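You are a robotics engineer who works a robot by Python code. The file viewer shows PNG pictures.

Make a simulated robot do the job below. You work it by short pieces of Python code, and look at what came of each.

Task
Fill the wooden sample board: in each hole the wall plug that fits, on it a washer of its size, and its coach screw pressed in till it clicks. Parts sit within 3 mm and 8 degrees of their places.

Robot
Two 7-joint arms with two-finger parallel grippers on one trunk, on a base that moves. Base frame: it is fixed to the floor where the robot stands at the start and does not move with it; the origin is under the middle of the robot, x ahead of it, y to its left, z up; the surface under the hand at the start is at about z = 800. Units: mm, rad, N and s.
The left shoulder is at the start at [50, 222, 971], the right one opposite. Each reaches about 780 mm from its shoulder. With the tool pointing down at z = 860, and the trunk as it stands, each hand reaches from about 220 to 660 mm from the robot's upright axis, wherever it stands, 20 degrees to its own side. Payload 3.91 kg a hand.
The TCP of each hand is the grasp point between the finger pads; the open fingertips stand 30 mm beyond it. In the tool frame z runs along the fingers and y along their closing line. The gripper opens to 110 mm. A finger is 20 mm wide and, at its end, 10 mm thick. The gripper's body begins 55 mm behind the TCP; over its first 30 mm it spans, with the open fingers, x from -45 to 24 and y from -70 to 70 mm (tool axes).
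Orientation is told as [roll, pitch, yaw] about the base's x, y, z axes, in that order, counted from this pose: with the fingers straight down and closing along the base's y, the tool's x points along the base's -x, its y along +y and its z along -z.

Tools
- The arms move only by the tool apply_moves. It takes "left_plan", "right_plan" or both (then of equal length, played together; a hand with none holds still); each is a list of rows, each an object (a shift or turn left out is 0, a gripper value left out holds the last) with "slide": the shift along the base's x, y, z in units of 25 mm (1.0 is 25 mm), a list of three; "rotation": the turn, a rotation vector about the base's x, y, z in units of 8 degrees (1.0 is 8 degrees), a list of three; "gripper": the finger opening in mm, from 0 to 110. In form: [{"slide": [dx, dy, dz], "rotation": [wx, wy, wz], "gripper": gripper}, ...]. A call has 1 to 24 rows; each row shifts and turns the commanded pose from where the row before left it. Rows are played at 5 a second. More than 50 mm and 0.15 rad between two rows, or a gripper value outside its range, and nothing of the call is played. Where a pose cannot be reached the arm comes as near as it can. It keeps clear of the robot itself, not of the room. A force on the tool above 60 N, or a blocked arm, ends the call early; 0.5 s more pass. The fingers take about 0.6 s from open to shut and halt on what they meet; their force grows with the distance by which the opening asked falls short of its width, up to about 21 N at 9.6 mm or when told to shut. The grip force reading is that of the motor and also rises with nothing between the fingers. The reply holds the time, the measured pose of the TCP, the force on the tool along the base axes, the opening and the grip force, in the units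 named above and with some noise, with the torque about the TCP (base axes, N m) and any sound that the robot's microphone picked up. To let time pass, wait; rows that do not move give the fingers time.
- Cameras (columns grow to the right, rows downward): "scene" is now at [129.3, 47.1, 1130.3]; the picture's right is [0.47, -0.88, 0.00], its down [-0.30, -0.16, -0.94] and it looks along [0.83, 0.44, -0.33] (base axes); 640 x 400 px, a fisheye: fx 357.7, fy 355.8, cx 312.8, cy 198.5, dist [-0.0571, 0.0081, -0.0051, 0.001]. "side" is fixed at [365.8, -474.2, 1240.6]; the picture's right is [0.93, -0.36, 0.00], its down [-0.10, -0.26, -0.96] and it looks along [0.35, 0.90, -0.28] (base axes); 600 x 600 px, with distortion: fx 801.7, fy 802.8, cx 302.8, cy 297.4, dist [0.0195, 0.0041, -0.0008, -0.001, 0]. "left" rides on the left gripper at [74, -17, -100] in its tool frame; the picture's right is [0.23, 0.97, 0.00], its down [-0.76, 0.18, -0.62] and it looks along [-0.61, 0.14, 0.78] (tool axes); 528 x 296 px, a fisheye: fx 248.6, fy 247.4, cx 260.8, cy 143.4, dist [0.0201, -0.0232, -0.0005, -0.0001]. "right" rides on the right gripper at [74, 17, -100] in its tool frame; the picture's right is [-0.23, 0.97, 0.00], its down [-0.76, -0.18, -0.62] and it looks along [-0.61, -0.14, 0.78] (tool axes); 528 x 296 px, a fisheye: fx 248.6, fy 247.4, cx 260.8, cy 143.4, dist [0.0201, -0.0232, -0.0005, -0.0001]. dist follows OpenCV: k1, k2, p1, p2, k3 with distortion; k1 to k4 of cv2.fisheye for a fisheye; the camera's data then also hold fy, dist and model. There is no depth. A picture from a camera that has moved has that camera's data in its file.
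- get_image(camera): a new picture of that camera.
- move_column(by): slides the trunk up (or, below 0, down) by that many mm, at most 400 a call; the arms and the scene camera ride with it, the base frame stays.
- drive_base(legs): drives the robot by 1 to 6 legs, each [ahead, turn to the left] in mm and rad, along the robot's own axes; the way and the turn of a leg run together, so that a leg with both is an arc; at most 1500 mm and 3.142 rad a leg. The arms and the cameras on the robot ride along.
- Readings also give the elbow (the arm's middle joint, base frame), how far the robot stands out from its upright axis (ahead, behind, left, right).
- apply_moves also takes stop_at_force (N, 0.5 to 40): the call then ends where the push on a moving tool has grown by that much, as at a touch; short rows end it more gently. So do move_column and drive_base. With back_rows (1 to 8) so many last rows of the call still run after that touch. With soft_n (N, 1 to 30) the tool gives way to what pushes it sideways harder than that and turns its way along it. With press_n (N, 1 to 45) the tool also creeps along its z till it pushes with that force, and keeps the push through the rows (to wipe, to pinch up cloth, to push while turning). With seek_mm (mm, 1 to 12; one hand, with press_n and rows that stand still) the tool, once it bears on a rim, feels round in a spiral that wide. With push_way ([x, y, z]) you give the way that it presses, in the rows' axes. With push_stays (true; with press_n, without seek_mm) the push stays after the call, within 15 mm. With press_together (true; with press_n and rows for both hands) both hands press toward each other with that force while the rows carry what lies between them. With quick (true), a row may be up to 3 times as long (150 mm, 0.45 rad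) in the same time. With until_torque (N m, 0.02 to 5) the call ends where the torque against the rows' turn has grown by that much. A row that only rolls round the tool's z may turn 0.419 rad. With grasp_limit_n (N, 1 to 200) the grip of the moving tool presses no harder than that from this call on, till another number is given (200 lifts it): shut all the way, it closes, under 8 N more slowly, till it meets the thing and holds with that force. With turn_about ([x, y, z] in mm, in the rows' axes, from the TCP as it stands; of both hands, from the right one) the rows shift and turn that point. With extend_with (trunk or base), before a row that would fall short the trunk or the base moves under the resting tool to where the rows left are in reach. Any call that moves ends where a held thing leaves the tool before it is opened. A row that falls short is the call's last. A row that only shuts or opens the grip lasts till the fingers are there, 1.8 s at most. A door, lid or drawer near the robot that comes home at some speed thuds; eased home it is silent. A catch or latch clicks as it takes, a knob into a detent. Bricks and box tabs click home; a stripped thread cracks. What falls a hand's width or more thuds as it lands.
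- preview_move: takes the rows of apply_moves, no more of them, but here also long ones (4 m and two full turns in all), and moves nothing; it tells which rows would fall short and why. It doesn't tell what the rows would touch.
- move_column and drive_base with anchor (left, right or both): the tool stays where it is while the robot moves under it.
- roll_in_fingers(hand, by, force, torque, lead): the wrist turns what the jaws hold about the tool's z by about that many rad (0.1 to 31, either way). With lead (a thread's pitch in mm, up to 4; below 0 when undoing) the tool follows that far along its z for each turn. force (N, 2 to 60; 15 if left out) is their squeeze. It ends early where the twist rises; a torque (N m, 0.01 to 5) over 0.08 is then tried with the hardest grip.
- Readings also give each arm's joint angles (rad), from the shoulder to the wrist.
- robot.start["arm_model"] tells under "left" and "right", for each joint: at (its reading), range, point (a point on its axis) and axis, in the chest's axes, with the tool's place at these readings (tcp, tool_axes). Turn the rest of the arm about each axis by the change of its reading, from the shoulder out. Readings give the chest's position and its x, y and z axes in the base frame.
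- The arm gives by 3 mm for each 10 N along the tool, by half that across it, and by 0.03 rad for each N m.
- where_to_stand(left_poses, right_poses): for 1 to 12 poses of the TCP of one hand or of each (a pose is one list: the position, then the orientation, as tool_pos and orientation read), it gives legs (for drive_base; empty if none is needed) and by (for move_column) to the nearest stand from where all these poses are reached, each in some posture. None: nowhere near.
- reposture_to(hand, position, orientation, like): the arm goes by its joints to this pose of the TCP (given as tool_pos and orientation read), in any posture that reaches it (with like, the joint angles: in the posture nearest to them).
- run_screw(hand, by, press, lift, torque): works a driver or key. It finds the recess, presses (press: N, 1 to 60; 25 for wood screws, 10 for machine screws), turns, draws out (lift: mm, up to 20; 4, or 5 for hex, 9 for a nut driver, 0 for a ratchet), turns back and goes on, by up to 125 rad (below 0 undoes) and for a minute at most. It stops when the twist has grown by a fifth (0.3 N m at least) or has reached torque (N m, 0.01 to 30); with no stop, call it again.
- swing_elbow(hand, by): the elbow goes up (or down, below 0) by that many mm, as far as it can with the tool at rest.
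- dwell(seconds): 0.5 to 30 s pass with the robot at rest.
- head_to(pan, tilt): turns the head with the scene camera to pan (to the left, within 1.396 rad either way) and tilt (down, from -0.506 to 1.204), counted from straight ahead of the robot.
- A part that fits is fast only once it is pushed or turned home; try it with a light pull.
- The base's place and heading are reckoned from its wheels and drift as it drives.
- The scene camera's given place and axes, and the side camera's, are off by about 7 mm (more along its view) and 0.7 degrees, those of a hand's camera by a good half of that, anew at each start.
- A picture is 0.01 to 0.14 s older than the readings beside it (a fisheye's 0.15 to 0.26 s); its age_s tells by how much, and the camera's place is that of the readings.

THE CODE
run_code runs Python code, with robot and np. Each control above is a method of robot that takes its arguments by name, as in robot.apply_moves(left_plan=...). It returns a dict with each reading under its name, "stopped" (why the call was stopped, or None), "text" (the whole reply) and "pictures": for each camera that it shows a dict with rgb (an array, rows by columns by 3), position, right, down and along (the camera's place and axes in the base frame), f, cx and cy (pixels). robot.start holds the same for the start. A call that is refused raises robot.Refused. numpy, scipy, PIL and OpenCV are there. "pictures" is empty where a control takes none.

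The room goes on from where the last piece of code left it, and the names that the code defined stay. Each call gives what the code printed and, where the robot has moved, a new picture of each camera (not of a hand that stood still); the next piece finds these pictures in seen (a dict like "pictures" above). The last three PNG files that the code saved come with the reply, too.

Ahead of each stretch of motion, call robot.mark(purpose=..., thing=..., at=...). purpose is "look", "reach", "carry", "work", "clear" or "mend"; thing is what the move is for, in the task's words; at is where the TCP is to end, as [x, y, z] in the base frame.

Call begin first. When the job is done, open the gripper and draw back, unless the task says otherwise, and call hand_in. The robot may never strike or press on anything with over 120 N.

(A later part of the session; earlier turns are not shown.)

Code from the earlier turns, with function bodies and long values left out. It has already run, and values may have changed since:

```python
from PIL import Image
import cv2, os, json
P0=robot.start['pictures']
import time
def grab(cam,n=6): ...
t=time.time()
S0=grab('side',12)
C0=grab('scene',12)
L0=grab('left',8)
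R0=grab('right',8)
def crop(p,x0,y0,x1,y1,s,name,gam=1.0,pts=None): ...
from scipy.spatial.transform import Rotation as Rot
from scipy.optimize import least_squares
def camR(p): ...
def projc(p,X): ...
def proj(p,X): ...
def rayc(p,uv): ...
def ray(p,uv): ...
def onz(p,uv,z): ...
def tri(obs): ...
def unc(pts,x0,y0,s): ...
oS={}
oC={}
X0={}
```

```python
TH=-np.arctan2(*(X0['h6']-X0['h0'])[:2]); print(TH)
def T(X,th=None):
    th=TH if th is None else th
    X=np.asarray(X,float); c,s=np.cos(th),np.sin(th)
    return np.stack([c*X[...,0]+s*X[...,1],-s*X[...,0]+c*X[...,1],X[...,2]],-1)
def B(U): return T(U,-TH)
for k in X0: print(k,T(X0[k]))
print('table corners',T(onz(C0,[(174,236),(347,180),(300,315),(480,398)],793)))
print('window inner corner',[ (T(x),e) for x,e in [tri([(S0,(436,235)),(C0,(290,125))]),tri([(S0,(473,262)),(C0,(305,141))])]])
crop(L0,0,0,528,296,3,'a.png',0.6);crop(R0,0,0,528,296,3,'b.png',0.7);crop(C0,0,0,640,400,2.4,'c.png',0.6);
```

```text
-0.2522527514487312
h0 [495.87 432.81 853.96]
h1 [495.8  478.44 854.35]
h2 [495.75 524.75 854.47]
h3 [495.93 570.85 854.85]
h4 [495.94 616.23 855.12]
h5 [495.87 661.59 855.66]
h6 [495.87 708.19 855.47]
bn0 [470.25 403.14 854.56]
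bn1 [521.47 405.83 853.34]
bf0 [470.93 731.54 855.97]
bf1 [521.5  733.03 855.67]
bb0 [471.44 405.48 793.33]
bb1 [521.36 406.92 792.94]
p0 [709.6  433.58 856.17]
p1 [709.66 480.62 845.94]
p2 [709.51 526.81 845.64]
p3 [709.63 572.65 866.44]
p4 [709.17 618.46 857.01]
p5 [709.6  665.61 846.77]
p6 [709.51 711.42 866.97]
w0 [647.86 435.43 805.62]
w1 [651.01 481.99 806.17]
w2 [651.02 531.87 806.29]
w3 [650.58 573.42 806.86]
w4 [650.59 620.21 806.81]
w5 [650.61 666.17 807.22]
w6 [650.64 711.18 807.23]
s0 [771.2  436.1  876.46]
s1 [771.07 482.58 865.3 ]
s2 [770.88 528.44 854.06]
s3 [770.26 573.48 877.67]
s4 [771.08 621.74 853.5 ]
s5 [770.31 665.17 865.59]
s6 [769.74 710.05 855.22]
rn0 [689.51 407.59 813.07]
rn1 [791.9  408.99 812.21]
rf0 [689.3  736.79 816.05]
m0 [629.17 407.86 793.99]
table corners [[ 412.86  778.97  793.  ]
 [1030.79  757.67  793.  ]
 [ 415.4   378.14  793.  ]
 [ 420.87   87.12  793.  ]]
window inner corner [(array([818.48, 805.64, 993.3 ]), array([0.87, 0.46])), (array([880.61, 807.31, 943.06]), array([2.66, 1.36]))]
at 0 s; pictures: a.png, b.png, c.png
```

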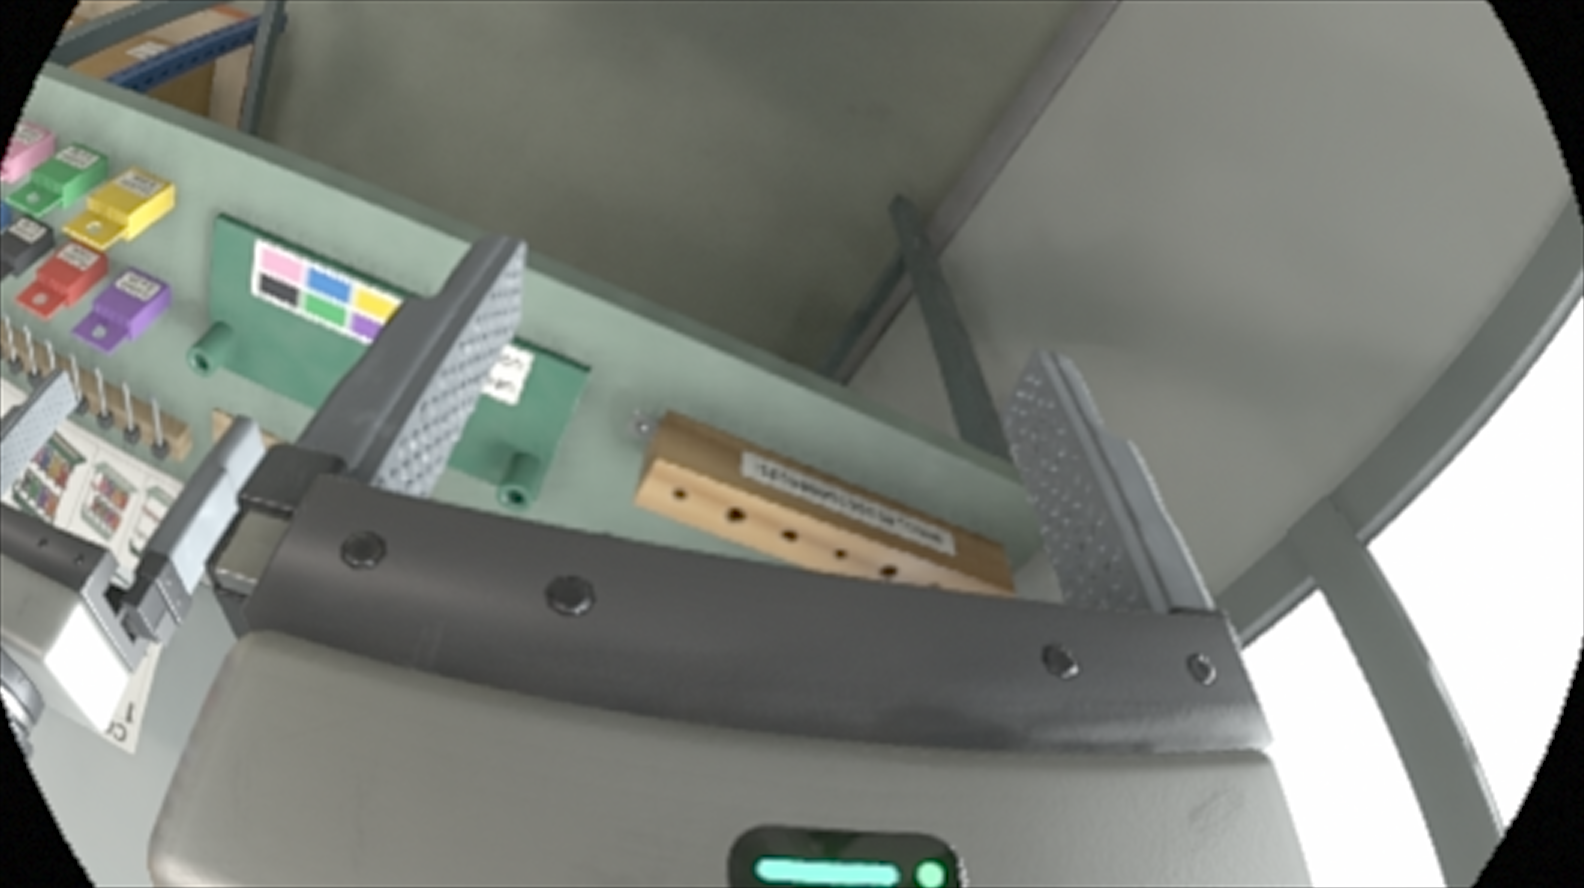

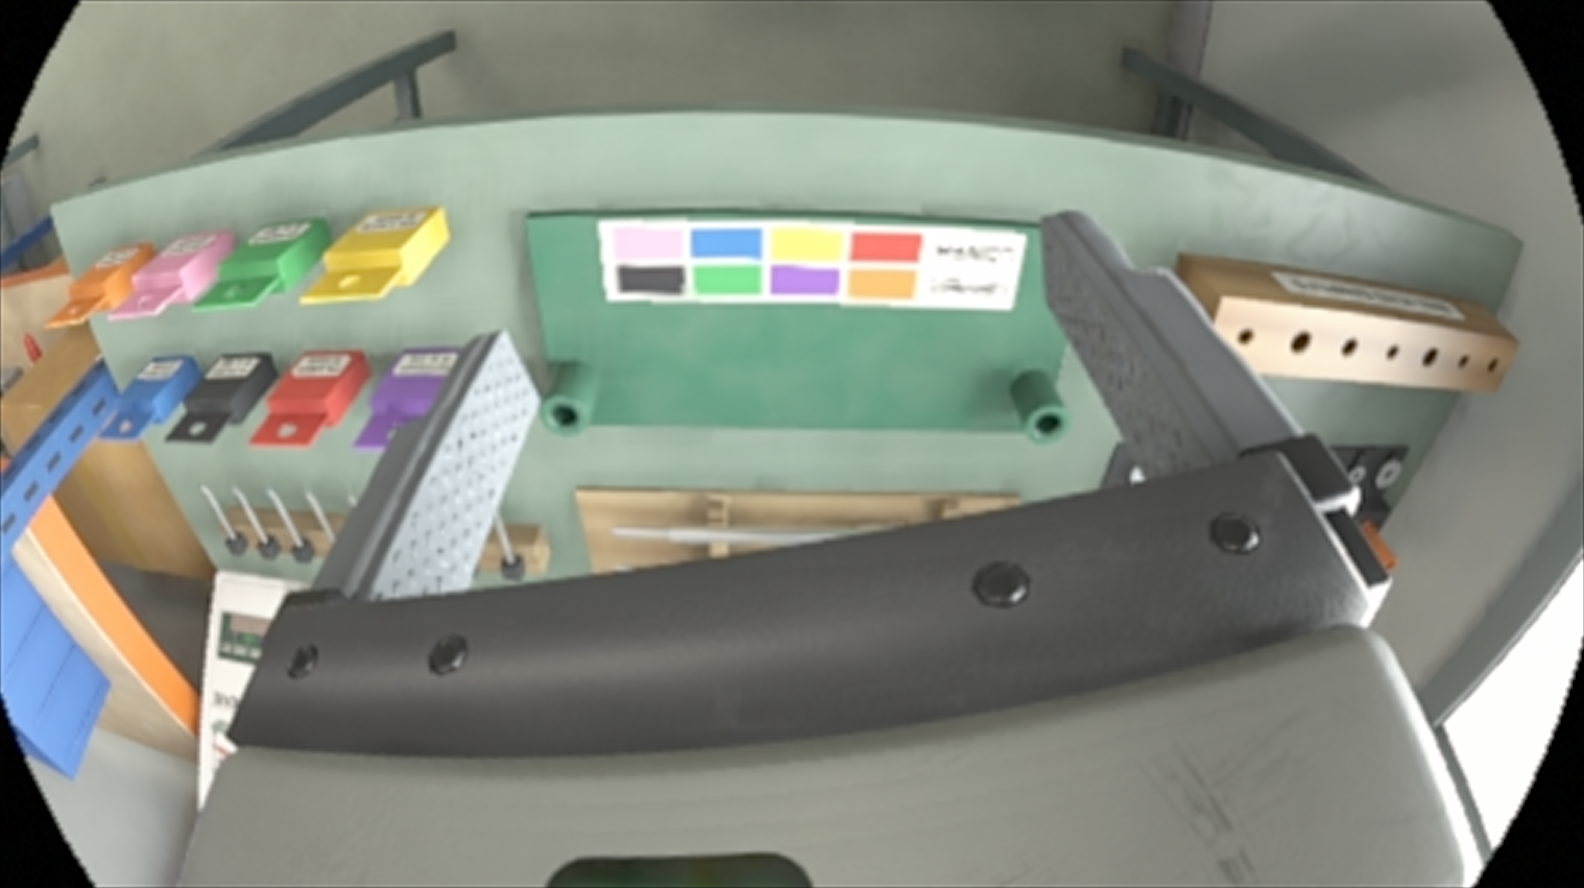

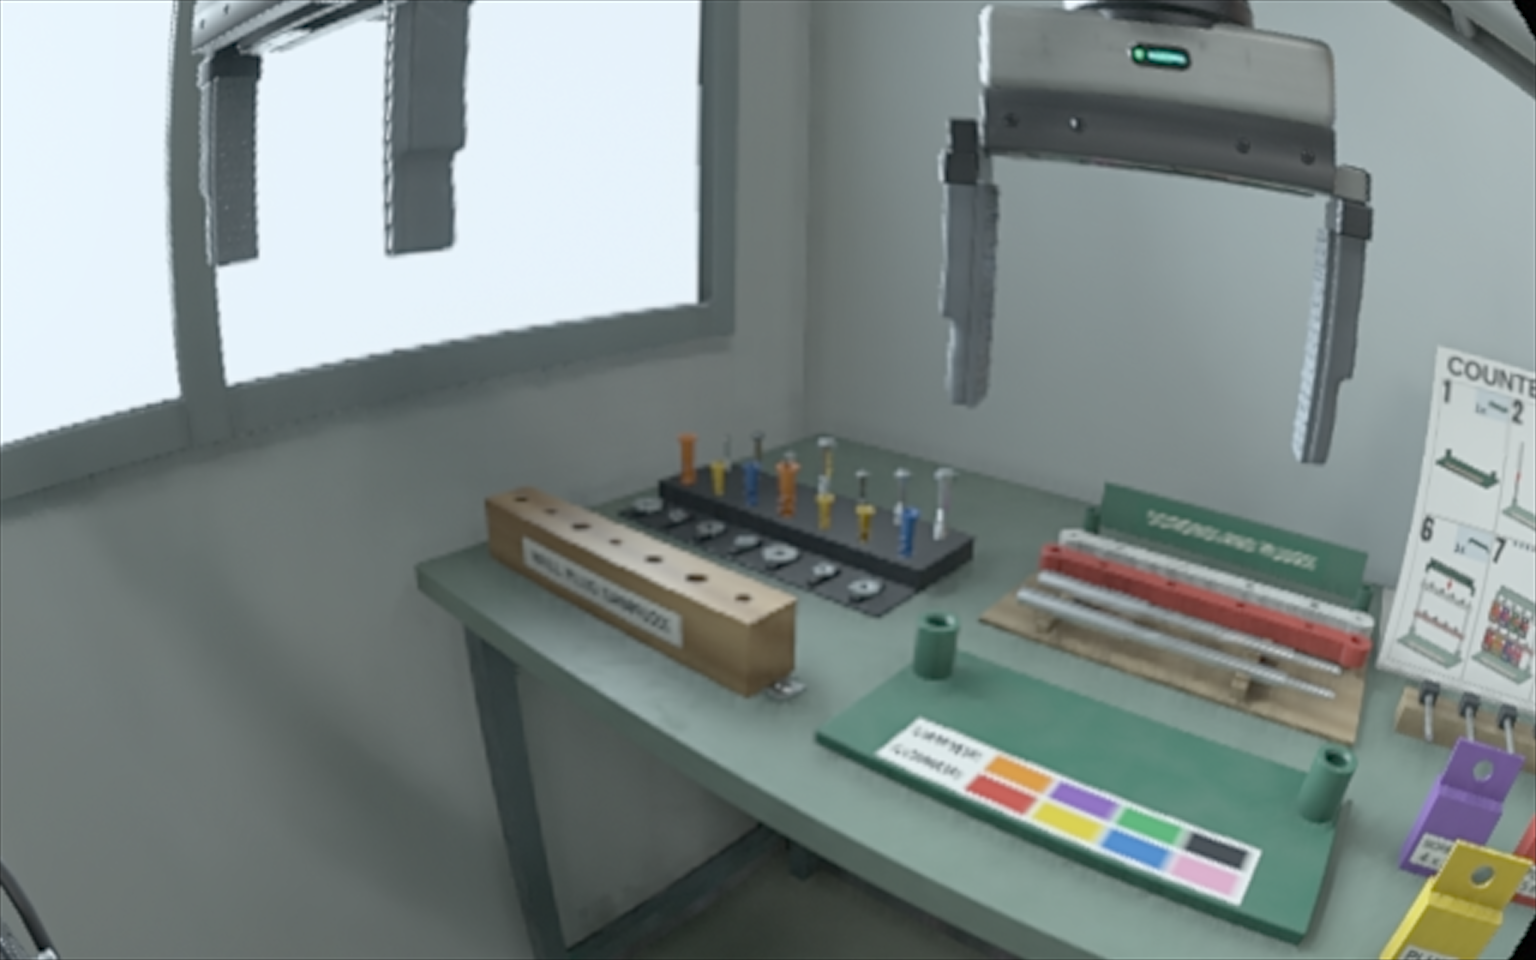

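```python
poses=[list(B([u,v,z]))+[0,0,TH] for u,v,z in [(496,432,885),(496,708,885),(496,432,970),(496,708,970),(650,432,833),(650,710,833),(771,434,880),(771,710,880),(771,710,940),(771,434,950)]]
poses=[[float(x) for x in p] for p in poses]
print(robot.where_to_stand(left_poses=poses))
print(robot.where_to_stand(right_poses=poses))
print(robot.preview_move(left_plan=[{'slide':[8,0,-6]}]))
# wall / floor line, legs
print('floor-wall',T(onz(L0,unc([(1085,0),(1000,113),(930,205)],0,0,3),0)),T(onz(R0,unc([(1178,0),(1170,50)],0,0,3),0)))
print('leg',T(onz(L0,unc([(895,200)],0,0,3),0)),T(onz(R0,unc([(1125,50),(455,33)],0,0,3),0)))
for a,b in [((227,384),(1366,546)),((180,396),(1400,520))]:
    x,e=tri([(C0,unc(a,0,0,2.4)),(L0,unc(b,0,0,3))]);print(T(x),e)
for a,b in [((227,384),(1321,589)),((180,396),(1366,546))]:
    x,e=tri([(C0,unc(a,0,0,2.4)),(L0,unc(b,0,0,3))]);print(T(x),e)
crop(S0,0,0,200,400,3,'a.png',0.6);crop(S0,380,180,600,400,4,'b.png',0.6);
```

```text
{'stopped': None, 'text': 'legs: [[0.0, 0.785], [424.3, 0.0], [0.0, -1.309]]\nby: 100.0', 'legs': [[0.0, 0.785], [424.3, 0.0], [0.0, -1.309]], 'by': 100.0, 'pictures': {}}
{'stopped': None, 'text': 'legs: [[0.0, 0.785], [424.3, 0.0], [0.0, 0.785]]\nby: -100.0', 'legs': [[0.0, 0.785], [424.3, 0.0], [0.0, 0.785]], 'by': -100.0, 'pictures': {}}
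{'stopped': None, 'text': 'every row is in reach', 'every row is in reach': '', 'pictures': {}}
floor-wall [[-28.07 792.67   0.  ]
 [224.74 779.53   0.  ]
 [433.74 766.8    0.  ]] [[334.22 783.87   0.  ]
 [424.56 784.45   0.  ]]
leg [[456.77 706.82   0.  ]] [[ 440.33  700.4     0.  ]
 [ 440.22 -388.95    0.  ]]
[ 230.59  751.69 1012.65] [9.1  9.68]
[ 198.08  768.63 1008.79] [5.58 5.98]
[ 254.39  767.6  1008.41] [0.73 0.77]
[ 211.68  764.51 1008.77] [1.08 1.16]
at 0 s; pictures: scene, side, a.png, b.png
```

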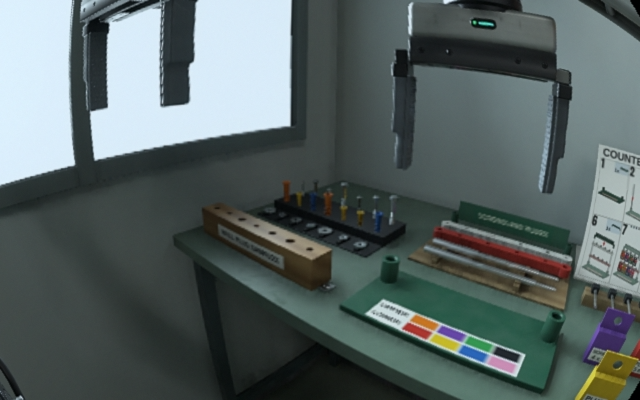

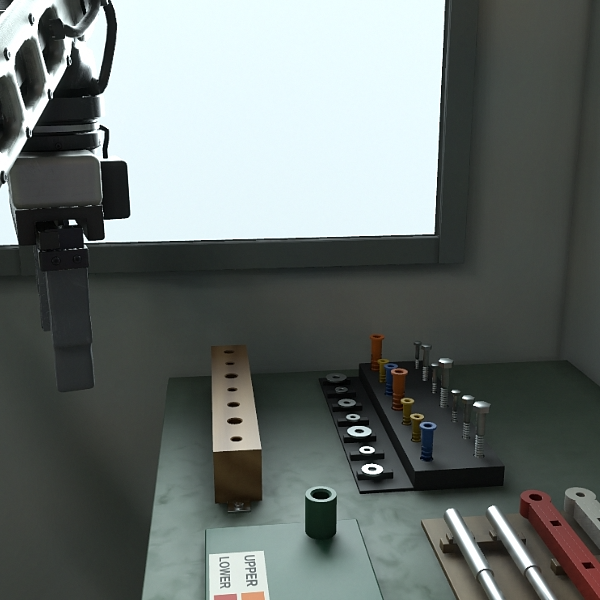

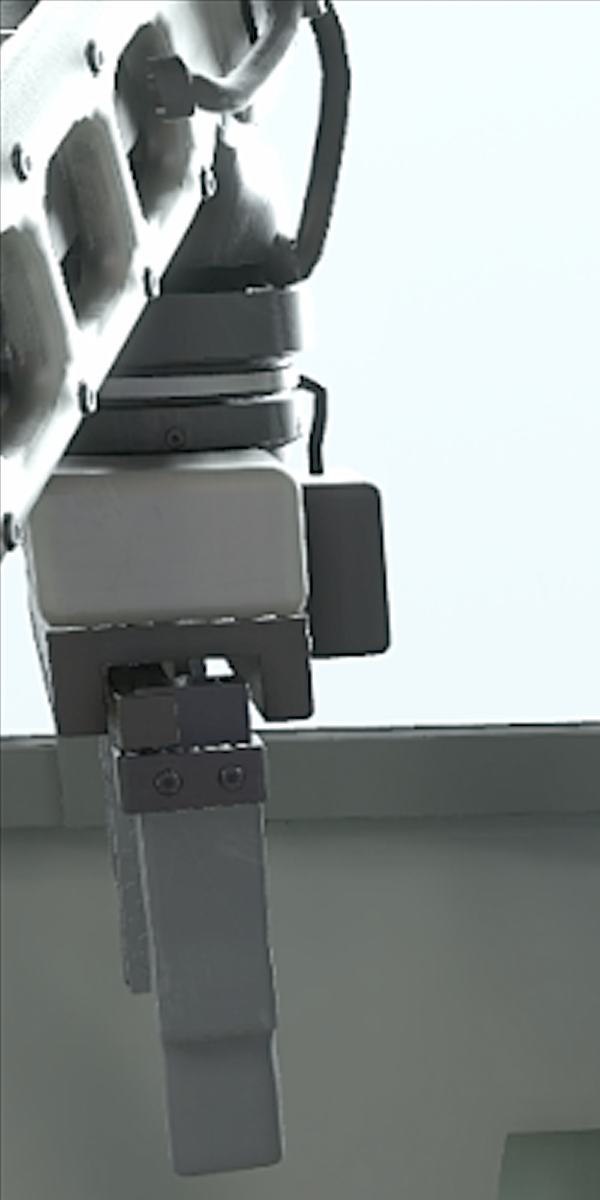

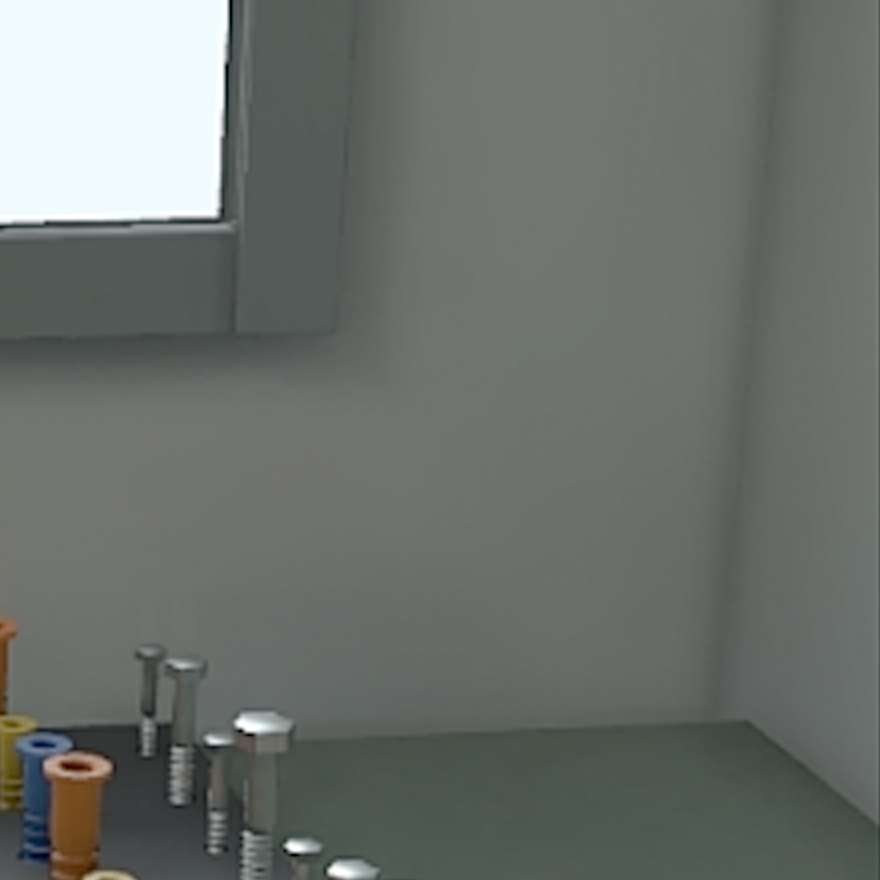

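```python
def tiles(items,name,r=10,s=12,gam=0.7,ncol=6,norm=True):
    ims=[]
    for p,q,lab in items:
        x,y=q
        c=crop(p,x-r+0.5,y-r+0.5,x+r+0.5+1e-6,y+r+0.5+1e-6,s,None,gam)
        if norm:
            lo,hi=np.percentile(c,0.5),np.percentile(c,99.5); c=np.clip((c.astype(float)-lo)/(hi-lo+1)*255,0,255).astype(np.uint8)
        c=np.ascontiguousarray(c[:2*r*s,:2*r*s]); m=r*s
        for k in range(-r,r+1):
            if k: cv2.circle(c,(m+k*s,m),1,(255,0,255),-1);cv2.circle(c,(m,m+k*s),1,(255,0,255),-1)
        cv2.circle(c,(m,m),2,(255,0,0),-1)
        cv2.putText(c,lab,(3,14),cv2.FONT_HERSHEY_SIMPLEX,0.5,(0,255,255),1)
        ims.append(c)
    while len(ims)%ncol: ims.append(np.zeros_like(ims[0]))
    Image.fromarray(np.vstack([np.hstack(ims[i:i+ncol]) for i in range(0,len(ims),ncol)])).save(name)
oL={};oR={}
for i,q in enumerate(unc([(284,356),(452,419),(613,480),(766,537),(909,589)],195,125,9)): oL['h%d'%i]=q
for k,q in zip(['bn0','bn1','bb0'],unc([(219,251),(146,383),(250,102)],195,125,9)): oL[k]=q
for i,q in enumerate(unc([(362,380),(527,397),(674,411),(804,426),(917,440),(1016,454),(1103,466)],375,70,9)): oR['h%d'%i]=q
for k,q in zip(['bn0','bb0','bf0','bf1','w6','w5'],unc([(289,259),(161,127),(1184,396),(1112,549),(789,794),(693,795)],375,70,9)): oR[k]=q
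eS=dict(g0=(206,529),post=(321,494),t0=(168,378),t1=(566.5,360),wi=(434.5,234.5),wo=(463.5,262.5))
eC={k:unc(v,0,0,2.4) for k,v in dict(g0=(817,736),g1=(1302,936),post=(936,620),post1=(1335,757),t0=(416,566),t1=(826,433),wi=(697,303),wo=(733,334),m1=(227,384),m2=(180,396),l0=(877,752),l1=(1238,903),l2=(1261,853),l3=(920,717)).items()}
eL={k:unc(v,0,0,3) for k,v in dict(g0=(590,371),g1=(217,218),post=(514,495),post1=(204,362),m1=(1321,589),m2=(1366,546),l0=(533,352),l1=(258,239),l2=(252,292),l3=(516,404)).items()}
eR={k:unc(v,0,0,3) for k,v in dict(g1=(527,214),post=(1047,421),post1=(563,414),t0=(1523,243),l0=(1025,233),l1=(599,221),l2=(607,300),l3=(1014,309)).items()}
tiles([(S0,v,'S '+k) for k,v in eS.items()]+[(C0,v,'C '+k) for k,v in eC.items()],'a.png')
tiles([(L0,v,'L '+k) for k,v in eL.items()]+[(R0,v,'R '+k) for k,v in eR.items()],'b.png')
```

```text
at 0 s; pictures: a.png, b.png
```

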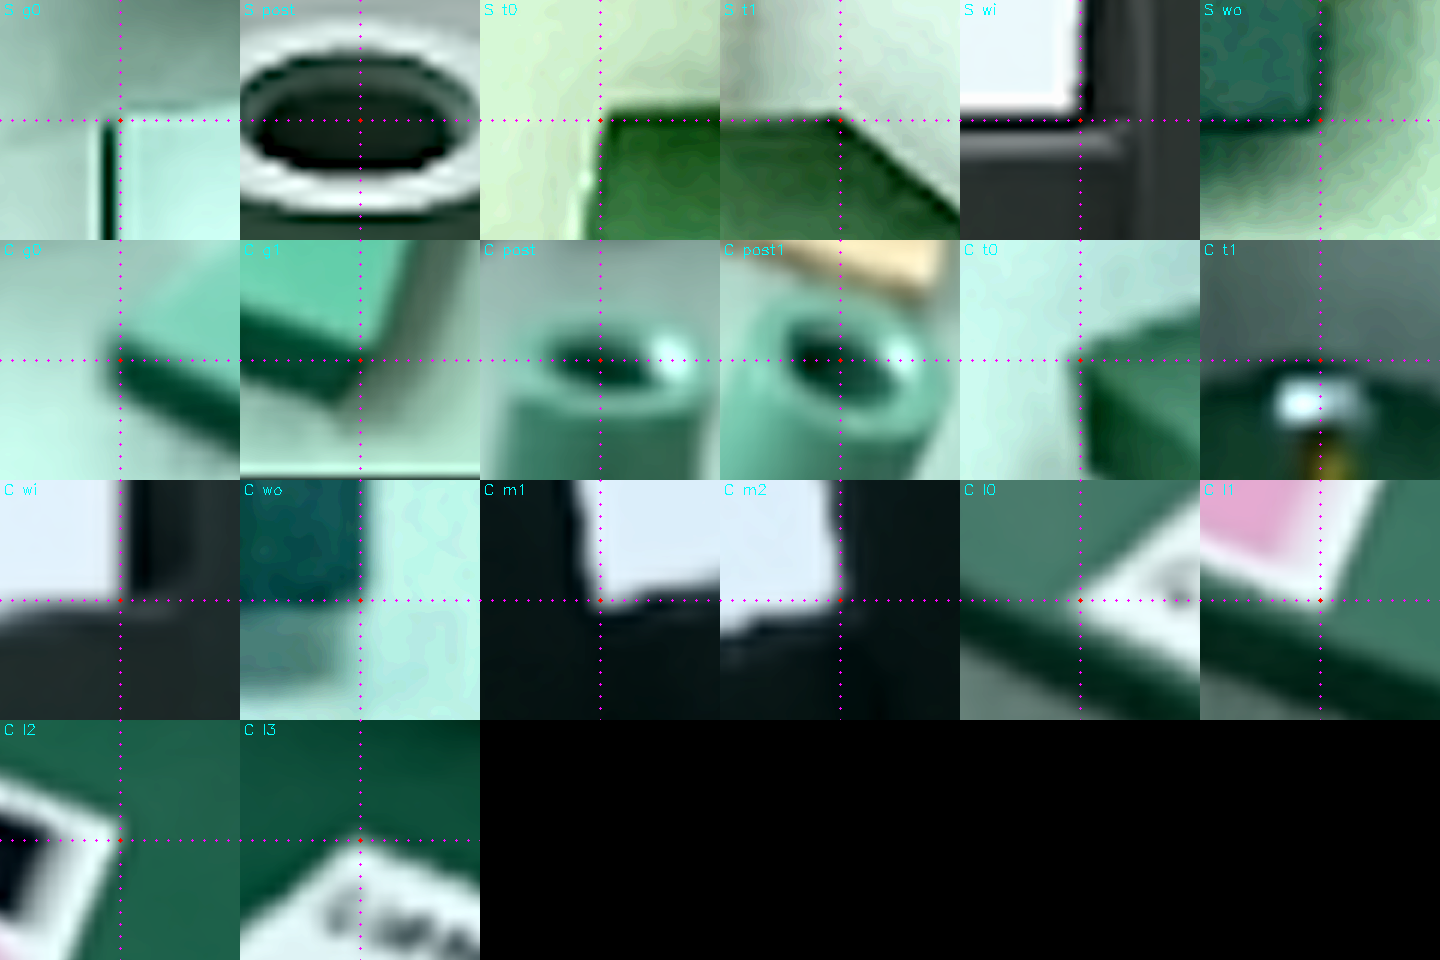

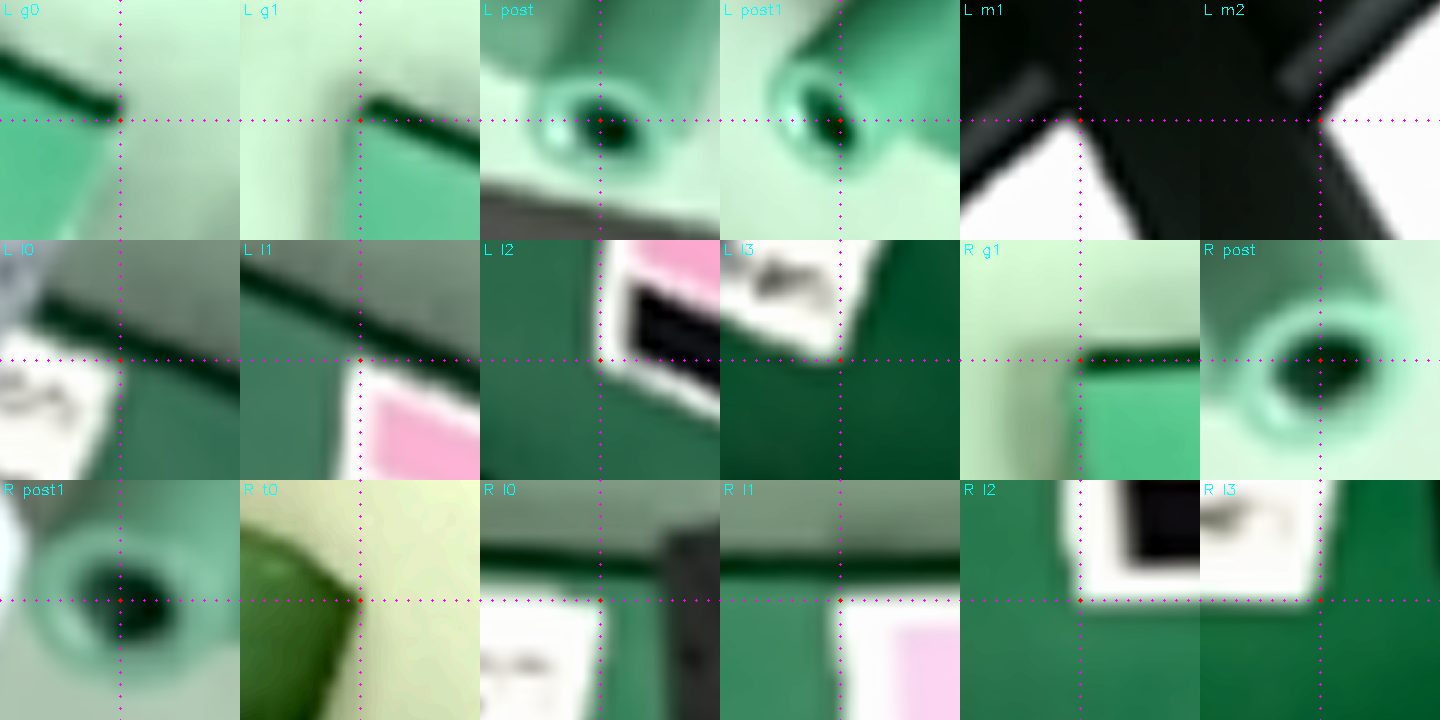

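```python
def adj(d,**kw):
    for k,v in kw.items(): d[k]=np.array(d[k],float)+v
adj(eS,g0=(-0.4,-0.3),t0=(0.7,-1),t1=(0,-0.6),wi=(0,-0.4),wo=(0.3,0.8))
adj(eC,g0=(-0.8,-1.5),g1=(0.7,-0.4),post=(0.8,0),post1=(0.3,0.2),t0=(-0.7,0),t1=(-2,0.2),wi=(0.6,0.3),m1=(-0.5,0.5),m2=(0.3,0.8),l0=(-0.5,0.3),l1=(0.5,1),l2=(0.5,-1),l3=(-0.3,0))
adj(eL,g0=(-0.8,0.7),post=(-0.3,0.3),post1=(-0.8,-0.3),m1=(-0.8,-0.6),m2=(0,-0.4),l0=(0,0.5),l1=(-0.8,0),l2=(-0.3,0.3),l3=(0,0.3))
adj(eR,g1=(-0.3,1.3),post=(0.2,0.7),post1=(0.3,0.5),l0=(0.4,0.3),l3=(-0.4,0.4))
oS.update(eS);oC.update(eC);oL.update(eL);oR.update(eR)
def corr(p,c):
    q=dict(p);R=camR(p);R2=R@Rot.from_rotvec(c[3:6]).as_matrix()
    q['position']=p['position']+R@c[:3];q['right'],q['down'],q['along']=R2.T;return q
views=[(S0,oS,7,.7),(C0,oC,7,.7),(L0,oL,4,.4),(R0,oR,4,.4)]
keys=sorted({k for _,o,_,_ in views for k in o})
Xi=np.array([tri([(p,o[k]) for p,o,_,_ in views if k in o])[0] for k in keys])
def res(x):
    X=x[24:].reshape(-1,3);r=[]
    for i,(p,o,sp,sr) in enumerate(views):
        c=x[6*i:6*i+6];q=corr(p,c);idx=[keys.index(k) for k in o]
        r.append(((proj(q,X[idx])-np.array(list(o.values())))/0.4).ravel())
        r.append(c[:3]/(sp*0.7));r.append(c[3:]/np.radians(sr*0.7))
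    zs=X[[keys.index('h%d'%i) for i in range(7)],2];r.append((zs-zs.mean())/0.2)
    zs=X[[keys.index(k) for k in ['t0','t1','bb0','bb1']],2];r.append((zs-zs.mean())/0.5)
    return np.concatenate(r)
sol=least_squares(res,np.r_[np.zeros(24),Xi.ravel()],loss='soft_l1',x_scale=np.r_[np.tile([1,1,1,.002,.002,.002],4),np.ones(Xi.size)])
print(np.sqrt(np.mean(sol.fun**2)))
CAL0=sol.x[:24].reshape(4,6);print(CAL0*[1,1,1,57.3,57.3,57.3])
X1=dict(zip(keys,sol.x[24:].reshape(-1,3)))
TH=-np.arctan2(*(X1['h6']-X1['h0'])[:2]); print(TH)
for k in keys: print(k,T(X1[k]))
```

```text
0.5029001540489931
[[-0.88 -1.07  3.06 -0.09  0.04  0.18]
 [ 2.96  5.71 -7.64  0.27  0.6  -0.53]
 [-0.02 -0.18 -3.12 -0.05 -0.05 -0.24]
 [ 1.67  1.21  3.05 -0.08 -0.03  0.17]]
-0.2557967409516473
bb0 [468.7  393.01 798.86]
bb1 [517.46 393.52 798.99]
bf0 [468.22 716.3  858.97]
bf1 [517.89 717.01 859.1 ]
bn0 [467.91 392.35 858.44]
bn1 [518.04 393.6  858.07]
g0 [458.77 327.37 809.74]
g1 [461.59  -0.15 804.46]
h0 [492.77 420.24 858.41]
h1 [492.79 465.55 858.43]
h2 [492.71 511.09 858.44]
h3 [492.88 556.77 858.45]
h4 [492.94 601.84 858.46]
h5 [492.87 647.13 858.46]
h6 [492.77 692.49 858.44]
l0 [462.39 284.14 810.58]
l1 [462.98  43.96 808.48]
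l2 [514.45  43.35 807.86]
l3 [513.4  285.32 809.7 ]
m0 [622.85 393.02 801.73]
m1 [256.72 787.63 996.94]
m2 [213.55 792.32 994.46]
p0 [701.63 418.21 862.72]
p1 [701.66 464.41 852.44]
p2 [701.62 510.02 852.36]
p3 [701.93 555.57 872.24]
p4 [701.39 600.45 862.6 ]
p5 [701.72 646.58 852.6 ]
p6 [701.81 692.16 872.1 ]
post [568.76 309.53 849.8 ]
post1 [570.03  18.77 848.2 ]
rf0 [681.65 716.06 822.61]
rn0 [681.92 392.39 822.25]
rn1 [781.04 392.37 822.07]
s0 [761.55 420.1  883.26]
s1 [761.44 465.77 872.19]
s2 [761.26 510.78 861.12]
s3 [760.93 555.59 883.81]
s4 [761.56 602.63 860.35]
s5 [760.91 645.53 871.49]
s6 [760.26 689.4  861.32]
t0 [404.9  755.99 798.87]
t1 [1017.18  754.6   798.76]
w0 [641.18 420.12 813.08]
w1 [644.25 465.87 813.25]
w2 [644.33 515.05 813.33]
w3 [643.88 555.9  813.6 ]
w4 [643.88 601.9  813.37]
w5 [643.77 646.53 813.59]
w6 [643.9  691.28 813.54]
wi [804.89 779.58 997.54]
wo [846.96 763.36 955.71]
at 0 s; pictures: none, as the robot has not moved
```

```python
AM=robot.start['arm_model']['left'];RNG=np.array(AM['range'])
def fk(q,am=AM):
    R=np.eye(3);t=np.zeros(3);pts=[];axs=[]
    for i in range(7):
        a=np.array(am['axis'][i]);a=a/np.linalg.norm(a);p=np.array(am['point'][i])
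        pts.append(R@p+t);axs.append(R@a)
        Ri=Rot.from_rotvec(a*(q[i]-am['at'][i])).as_matrix()
        t=t+R@(p-Ri@p);R=R@Ri
    return R@np.array(am['tcp'])+t,R@np.array(am['tool_axes']).T,np.array(pts),np.array(axs)
D0=np.diag([-1.,1,-1])
def Rtool(o): return Rot.from_euler('xyz',o).as_matrix()@D0
def ik(q,p,R,n=60):
    q=np.array(q,float)
    for _ in range(n):
        t,Rc,pts,axs=fk(q)
        e=np.r_[(p-t)/300,Rot.from_matrix(R@Rc.T).as_rotvec()]
        if np.linalg.norm(e)<1e-4:break
        J=np.vstack([np.cross(axs,t-pts).T/300,axs.T])
        dq=J.T@np.linalg.solve(J@J.T+1e-4*np.eye(6),e)
        lim=((q>=RNG[:,1])&(dq>0))|((q<=RNG[:,0])&(dq<0))
        if lim.any():
            J[:,lim]=0;dq=J.T@np.linalg.solve(J@J.T+1e-4*np.eye(6),e)
        m=np.abs(dq).max()
        if m>0.2:dq*=0.2/m
        q=np.clip(q+dq,RNG[:,0],RNG[:,1])
    return q,np.linalg.norm(e)
def tochest(U,st):
    u,v,h,z=st;return T(np.array(U,float)-[u,v,z],h)
def fromchest(X,st):
    u,v,h,z=st;return T(X,-h)+[u,v,z]
rng=np.random.default_rng(0)
st=(137,298,np.radians(-20),1000)
for U in [(600,520,980),(493,420,880),(761,690,880)]:
    out=[]
    for i in range(60):
        q,e=ik(rng.uniform(RNG[:,0],RNG[:,1]),tochest(U,st),Rtool([0,0,-st[2]]))
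        if e<1e-3: out.append((np.minimum(q-RNG[:,0],RNG[:,1]-q).min(),q,fromchest(fk(q)[2][3],st)))
    print(U)
    for m,q,el in sorted(out,key=lambda a:a[2][1]): print(round(m,2),q,el.round())
```

```text
(600, 520, 980)
0.0 [ 2.54 -0.4   2.13  1.86  0.73  1.32  2.4 ] [ 383.  338. 1226.]
0.0 [ 2.54 -0.4   2.13  1.86 -2.41 -1.32 -0.74] [ 383.  338. 1226.]
0.0 [ 2.54 -0.4   2.13  1.86  0.73  1.32  2.4 ] [ 383.  339. 1226.]
0.03 [ 2.58 -0.37  2.18  1.86  0.69  1.29  2.44] [ 378.  347. 1234.]
0.09 [ 2.67 -0.31  2.29  1.86  0.58  1.23  2.53] [ 367.  370. 1251.]
0.03 [ 2.85 -0.11  2.53  1.86  0.28  1.11  2.79] [ 347.  435. 1280.]
0.0 [ 2.85 -0.11  2.54  1.86 -2.86 -1.11 -0.34] [ 347.  435. 1280.]
0.0 [-0.05  2.57 -0.07  1.86  2.53 -1.24  0.46] [ 346.  632. 1248.]
0.0 [-0.05  2.56 -0.07  1.86  2.53 -1.24  0.46] [ 346.  633. 1247.]
0.21 [-0.05  2.36  0.09  1.86  2.34 -1.38  0.63] [ 360.  675. 1211.]
0.01 [ 2.87  1.15 -2.56  1.86 -1.1   1.7  -2.29] [ 400.  723. 1123.]
0.0 [-1.13  1.84  1.64  1.86  1.85 -2.01  0.98] [ 440.  724. 1043.]
0.0 [-1.13  1.84  1.64  1.86  1.85 -2.01  0.98] [ 440.  724. 1043.]
0.0 [ 2.01  1.3  -1.5   1.86  1.85 -2.01  0.98] [ 439.  724. 1044.]
0.0 [ 2.02  1.3  -1.5   1.86 -1.29  2.01 -2.16] [ 439.  724. 1044.]
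0.0 [ 2.02  1.3  -1.51  1.86  1.85 -2.    0.98] [ 439.  724. 1044.]
0.0 [ 2.03  1.3  -1.52  1.86  1.85 -2.    0.98] [ 439.  724. 1045.]
0.01 [ 2.04  1.3  -1.53  1.86  1.85 -2.    0.98] [ 439.  724. 1045.]
0.02 [ 2.07  1.3  -1.57  1.86 -1.29  1.99 -2.17] [ 437.  725. 1047.]
0.26 [-0.35  1.95  0.69  1.86 -1.13  1.75 -2.26] [ 406.  725. 1110.]
0.03 [ 2.13  1.3  -1.63  1.86  1.86 -1.98  0.97] [ 436.  725. 1051.]
0.08 [ 2.31  1.29 -1.85  1.86  1.89 -1.93  0.95] [ 429.  727. 1063.]
0.08 [ 2.32  1.29 -1.86  1.86  1.9  -1.92  0.95] [ 429.  727. 1064.]
0.17 [ 2.59  1.25 -2.19  1.86 -1.19  1.84 -2.22] [ 418.  728. 1087.]
0.17 [-0.55  1.89  0.96  1.86  1.95 -1.84  0.92] [ 418.  728. 1086.]
0.17 [ 2.59  1.25 -2.19  1.86  1.95 -1.84  0.92] [ 418.  728. 1086.]
0.16 [-0.57  1.89  0.97  1.86 -1.19  1.84 -2.22] [ 418.  728. 1085.]
0.13 [ 2.49  1.27 -2.06  1.86  1.93 -1.87  0.93] [ 422.  728. 1077.]
(493, 420, 880)
0.0 [-0.18  2.57  0.21  2.39  2.32 -0.87  1.09] [ 374.  617. 1244.]
0.0 [-0.18  2.57  0.21  2.39  2.32 -0.87  1.09] [ 374.  617. 1244.]
0.0 [-0.18  2.57  0.21  2.39  2.32 -0.87  1.09] [ 374.  617. 1244.]
0.0 [-0.18  2.57  0.21  2.39  2.32 -0.87  1.09] [ 374.  617. 1244.]
0.04 [-0.19  2.53  0.24  2.39  2.28 -0.9   1.13] [ 379.  625. 1238.]
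0.13 [-0.29  2.31  0.4   2.39  2.11 -1.1   1.29] [ 405.  666. 1192.]
0.0 [ 1.11  1.07 -0.75  2.39 -1.41  2.01 -1.53] [483. 680. 945.]
0.0 [ 1.12  1.08 -0.75  2.39  1.73 -2.    1.61] [483. 681. 946.]
0.01 [ 1.13  1.08 -0.77  2.39  1.73 -1.99  1.61] [482. 682. 949.]
0.02 [ 1.14  1.09 -0.78  2.39  1.73 -1.99  1.6 ] [482. 682. 950.]
0.13 [-0.37  2.2   0.53  2.39  2.04 -1.21  1.36] [ 418.  683. 1163.]
0.13 [-0.39  2.18  0.55  2.39  2.03 -1.22  1.37] [ 420.  685. 1159.]
0.05 [ 1.19  1.11 -0.84  2.39 -1.4   1.96 -1.54] [481. 686. 959.]
0.0 [ 2.73  0.98 -2.57  2.39 -1.13  1.25 -1.76] [ 423.  687. 1153.]
0.01 [ 2.72  0.99 -2.55  2.39 -1.13  1.26 -1.76] [ 424.  688. 1151.]
0.13 [ 1.37  1.17 -1.05  2.39 -1.37  1.86 -1.56] [476. 695. 984.]
0.13 [-0.51  2.09  0.7   2.39 -1.17  1.33 -1.72] [ 432.  696. 1130.]
0.13 [ 2.49  1.12 -2.28  2.39  1.93 -1.42  1.45] [ 441.  702. 1107.]
0.13 [ 1.67  1.21 -1.37  2.39 -1.33  1.74 -1.59] [ 468.  703. 1016.]
0.13 [ 2.37  1.16 -2.14  2.39 -1.24  1.48 -1.67] [ 447.  704. 1090.]
0.13 [ 2.32  1.17 -2.08  2.39  1.89 -1.5   1.48] [ 449.  705. 1083.]
0.13 [ 1.86  1.21 -1.59  2.39 -1.31  1.67 -1.61] [ 463.  705. 1035.]
0.0 [-1.15  1.93  1.42  2.39 -1.29  1.63 -1.62] [ 460.  706. 1047.]
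0.13 [-0.95  1.95  1.19  2.39  1.88 -1.55  1.5 ] [ 453.  706. 1069.]
(761, 690, 880)
0.33 [1.7  0.28 1.5  0.91 1.49 1.68 2.3 ] [ 556.  489. 1038.]
0.36 [ 1.73  0.28  1.56  0.91 -1.71 -1.64 -0.84] [ 555.  489. 1046.]
0.27 [1.64 0.29 1.4  0.91 1.61 1.73 2.3 ] [ 557.  491. 1024.]
0.47 [ 1.85  0.29  1.75  0.91 -1.94 -1.54 -0.81] [ 549.  494. 1073.]
0.09 [ 1.46  0.35  1.07  0.91 -1.13 -1.92 -0.8 ] [557. 507. 980.]
0.54 [ 2.    0.33  2.03  0.91 -2.27 -1.4  -0.73] [ 538.  510. 1106.]
0.06 [ 1.44  0.36  1.02  0.91 -1.07 -1.94 -0.79] [556. 510. 974.]
0.01 [1.38 0.4  0.91 0.91 2.21 2.   2.39] [554. 520. 962.]
0.36 [2.09 0.39 2.2  0.91 0.65 1.33 2.49] [ 529.  527. 1123.]
0.22 [2.15 0.44 2.34 0.91 0.47 1.29 2.56] [ 521.  542. 1134.]
0.01 [-0.86  2.56 -0.47  0.91  0.02  1.24  2.75] [ 503.  584. 1145.]
0.03 [-0.85  2.54 -0.43  0.91 -0.03  1.24  2.78] [ 501.  590. 1145.]
0.11 [-0.8   2.43 -0.22  0.91 -0.31  1.26  2.9 ] [ 491.  616. 1140.]
0.09 [-0.8   2.41 -0.18  0.91 -0.35  1.26  2.92] [ 489.  620. 1139.]
0.0 [-0.79  2.32 -0.01  0.91 -0.56  1.3   3.  ] [ 483.  640. 1129.]
0.3 [-0.79  2.26  0.12  0.91  2.45 -1.34 -0.09] [ 479.  652. 1121.]
0.31 [-0.79  2.26  0.14  0.91  2.43 -1.35 -0.08] [ 479.  653. 1120.]
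0.32 [-0.83  2.17  0.36  0.91  2.23 -1.42 -0.02] [ 475.  669. 1103.]
0.08 [ 1.33  1.09 -0.8   0.91  1.12 -1.93  0.03] [487. 681. 978.]
0.06 [ 2.22  1.06 -2.51  0.91  2.03 -1.5   0.03] [ 473.  682. 1082.]
0.21 [-0.95  2.07  0.71  0.91  1.98 -1.52  0.04] [ 472.  684. 1077.]
0.13 [ 2.19  1.08 -2.43  0.91  1.97 -1.52  0.04] [ 472.  684. 1077.]
0.13 [-1.02  2.03  0.86  0.91  1.88 -1.56  0.06] [ 472.  688. 1066.]
0.17 [ 1.5   1.14 -1.13  0.91  1.31 -1.84  0.07] [481. 690. 998.]
at 0 s; pictures: none, as the robot has not moved
```

```python
goal=B([173,240,0])[:2];hd=TH-np.radians(15)
def endp(legs):
    x=y=h=0
    for a,t in legs:
        for _ in range(100):
            h+=t/200;x+=a/100*np.cos(h);y+=a/100*np.sin(h);h+=t/200
    return np.array([x,y,h])
s=least_squares(lambda z:endp([[40,z[0]],[z[1],0],[70,hd-z[0]]])[:2]-goal,[0.8,200])
legs=[[40.,float(s.x[0])],[float(s.x[1]),0.],[70.,float(hd-s.x[0])]];print(goal,legs,endp(legs))
robot.mark(purpose='reach',thing='wall plugs by the sample board',at=[float(x) for x in np.r_[goal,0]+T([281.1,290,1146.5],-hd)])
r=robot.drive_base(legs=legs);print(r['text'])
if not r['stopped']:
    r=robot.head_to(pan=1.05,tilt=0.5);print(r['text'])
```

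```text
[228.09 188.42] [[40.0, 0.8886370359350596], [206.0145593260782, 0.0], [70.0, -1.4062331646858564]] [228.09 188.42  -0.52]
time: 7.5
left_tool_pos: [614.6, 293.6, 1146.0]
left_orientation: [0.002, 0.001, -0.533]
left_force: [-0.6, 0.0, 0.1]
left_torque: [-0.01, -0.01, 0.0]
left_grip_width: 110.1
left_grip_force: 0.1
left_joint angles: [0.026, 2.398, 0.679, 1.595, -0.6, 2.011, -2.585]
left_elbow: [487.3, 513.8, 1200.0]
right_tool_pos: [593.8, 19.7, 1091.4]
right_orientation: [0.001, 0.0, -0.535]
right_force: [-0.1, -0.5, 0.2]
right_torque: [0.0, 0.03, 0.01]
right_grip_width: 109.7
right_grip_force: 0.0
right_joint angles: [2.213, -0.056, -1.41, 0.948, 2.066, -2.011, 1.171]
right_elbow: [376.4, -118.9, 1148.7]
trunk travel left (down, up): [-213.0, 270.0]
robot x, y, heading: [225.1, 186.9, -0.531]
stands out: [447.0, 293.0, 489.0, 293.0]
chest position: [224.4, 187.5, 971.7]
chest axes: [[0.8612, -0.5082, -0.0001], [0.5082, 0.8612, 0.0001], [0.0001, -0.0001, 1.0]]
head pan, tilt: [0.485, 0.34]
time: 8.9
left_tool_pos: [614.6, 293.5, 1146.0]
left_orientation: [0.002, 0.001, -0.533]
left_force: [-1.2, -0.2, -0.4]
left_torque: [-0.03, -0.02, -0.02]
left_grip_width: 110.1
left_grip_force: 0.1
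left_joint angles: [0.024, 2.398, 0.679, 1.595, -0.6, 2.011, -2.585]
left_elbow: [487.3, 513.8, 1200.0]
right_tool_pos: [593.7, 19.7, 1091.4]
right_orientation: [0.001, 0.0, -0.535]
right_force: [-0.2, 0.1, -0.5]
right_torque: [0.01, -0.02, -0.01]
right_grip_width: 109.7
right_grip_force: 0.0
right_joint angles: [2.213, -0.056, -1.41, 0.949, 2.066, -2.011, 1.171]
right_elbow: [376.4, -118.9, 1148.7]
trunk travel left (down, up): [-213.0, 270.0]
robot x, y, heading: [225.2, 186.9, -0.532]
stands out: [446.0, 293.0, 489.0, 293.0]
chest position: [224.4, 187.6, 971.7]
chest axes: [[0.8611, -0.5084, 0.0], [0.5084, 0.8611, 0.0], [0.0, 0.0, 1.0]]
head pan, tilt: [1.051, 0.499]
at 9 s; pictures: scene, right, left, side
```

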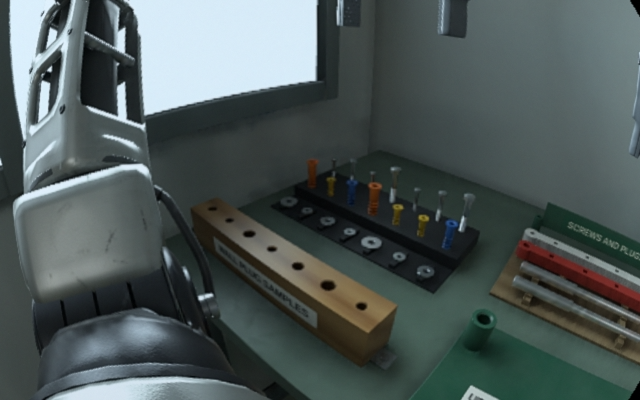

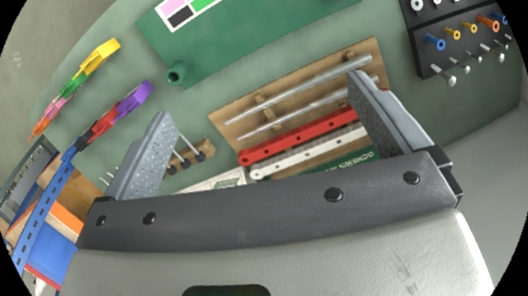

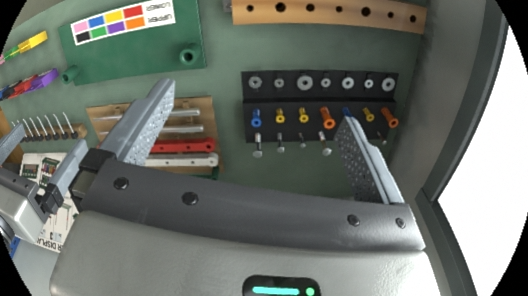

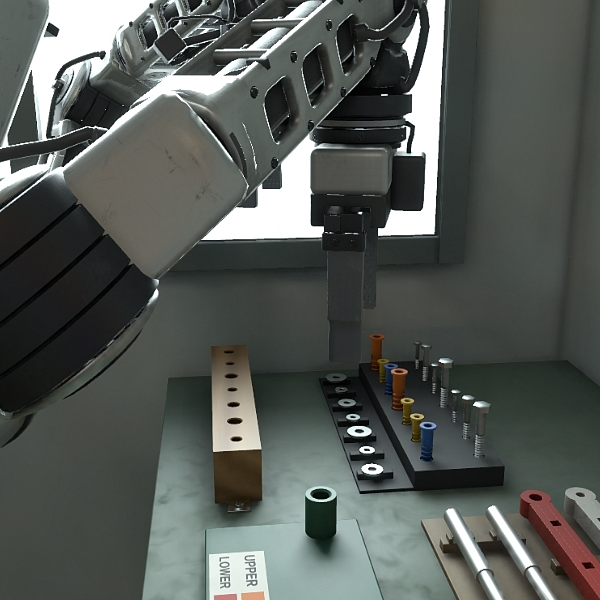

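```python
r1=r
S1=grab('side',6); C1=grab('scene',10); L1=grab('left',10); R1=grab('right',6)
for p in (S1,C1,L1,R1): print(p['position'],p['right'],p['down'],p['along'])
crop(L1,225,0,435,170,7,'a.png',0.8);crop(C1,185,145,490,375,5,'b.png',0.7);crop(R1,395,0,528,100,9,'c.png',0.8);
```

```text
[ 365.8 -474.2 1240.6] [ 0.93 -0.36  0.  ] [-0.1  -0.26 -0.96] [ 0.35  0.9  -0.28]
[ 345.7  215.3 1114.5] [ 0.49 -0.87  0.  ] [-0.42 -0.24 -0.88] [ 0.76  0.43 -0.48]
[ 542.3  315.9 1246.6] [ 0.3   0.95 -0.  ] [ 0.75 -0.23  0.62] [ 0.59 -0.19 -0.78]
[ 539.3   71.4 1194.1] [0.69 0.72 0.  ] [ 0.57 -0.54  0.62] [ 0.45 -0.43 -0.78]
at 9 s; pictures: a.png, b.png, c.png
```

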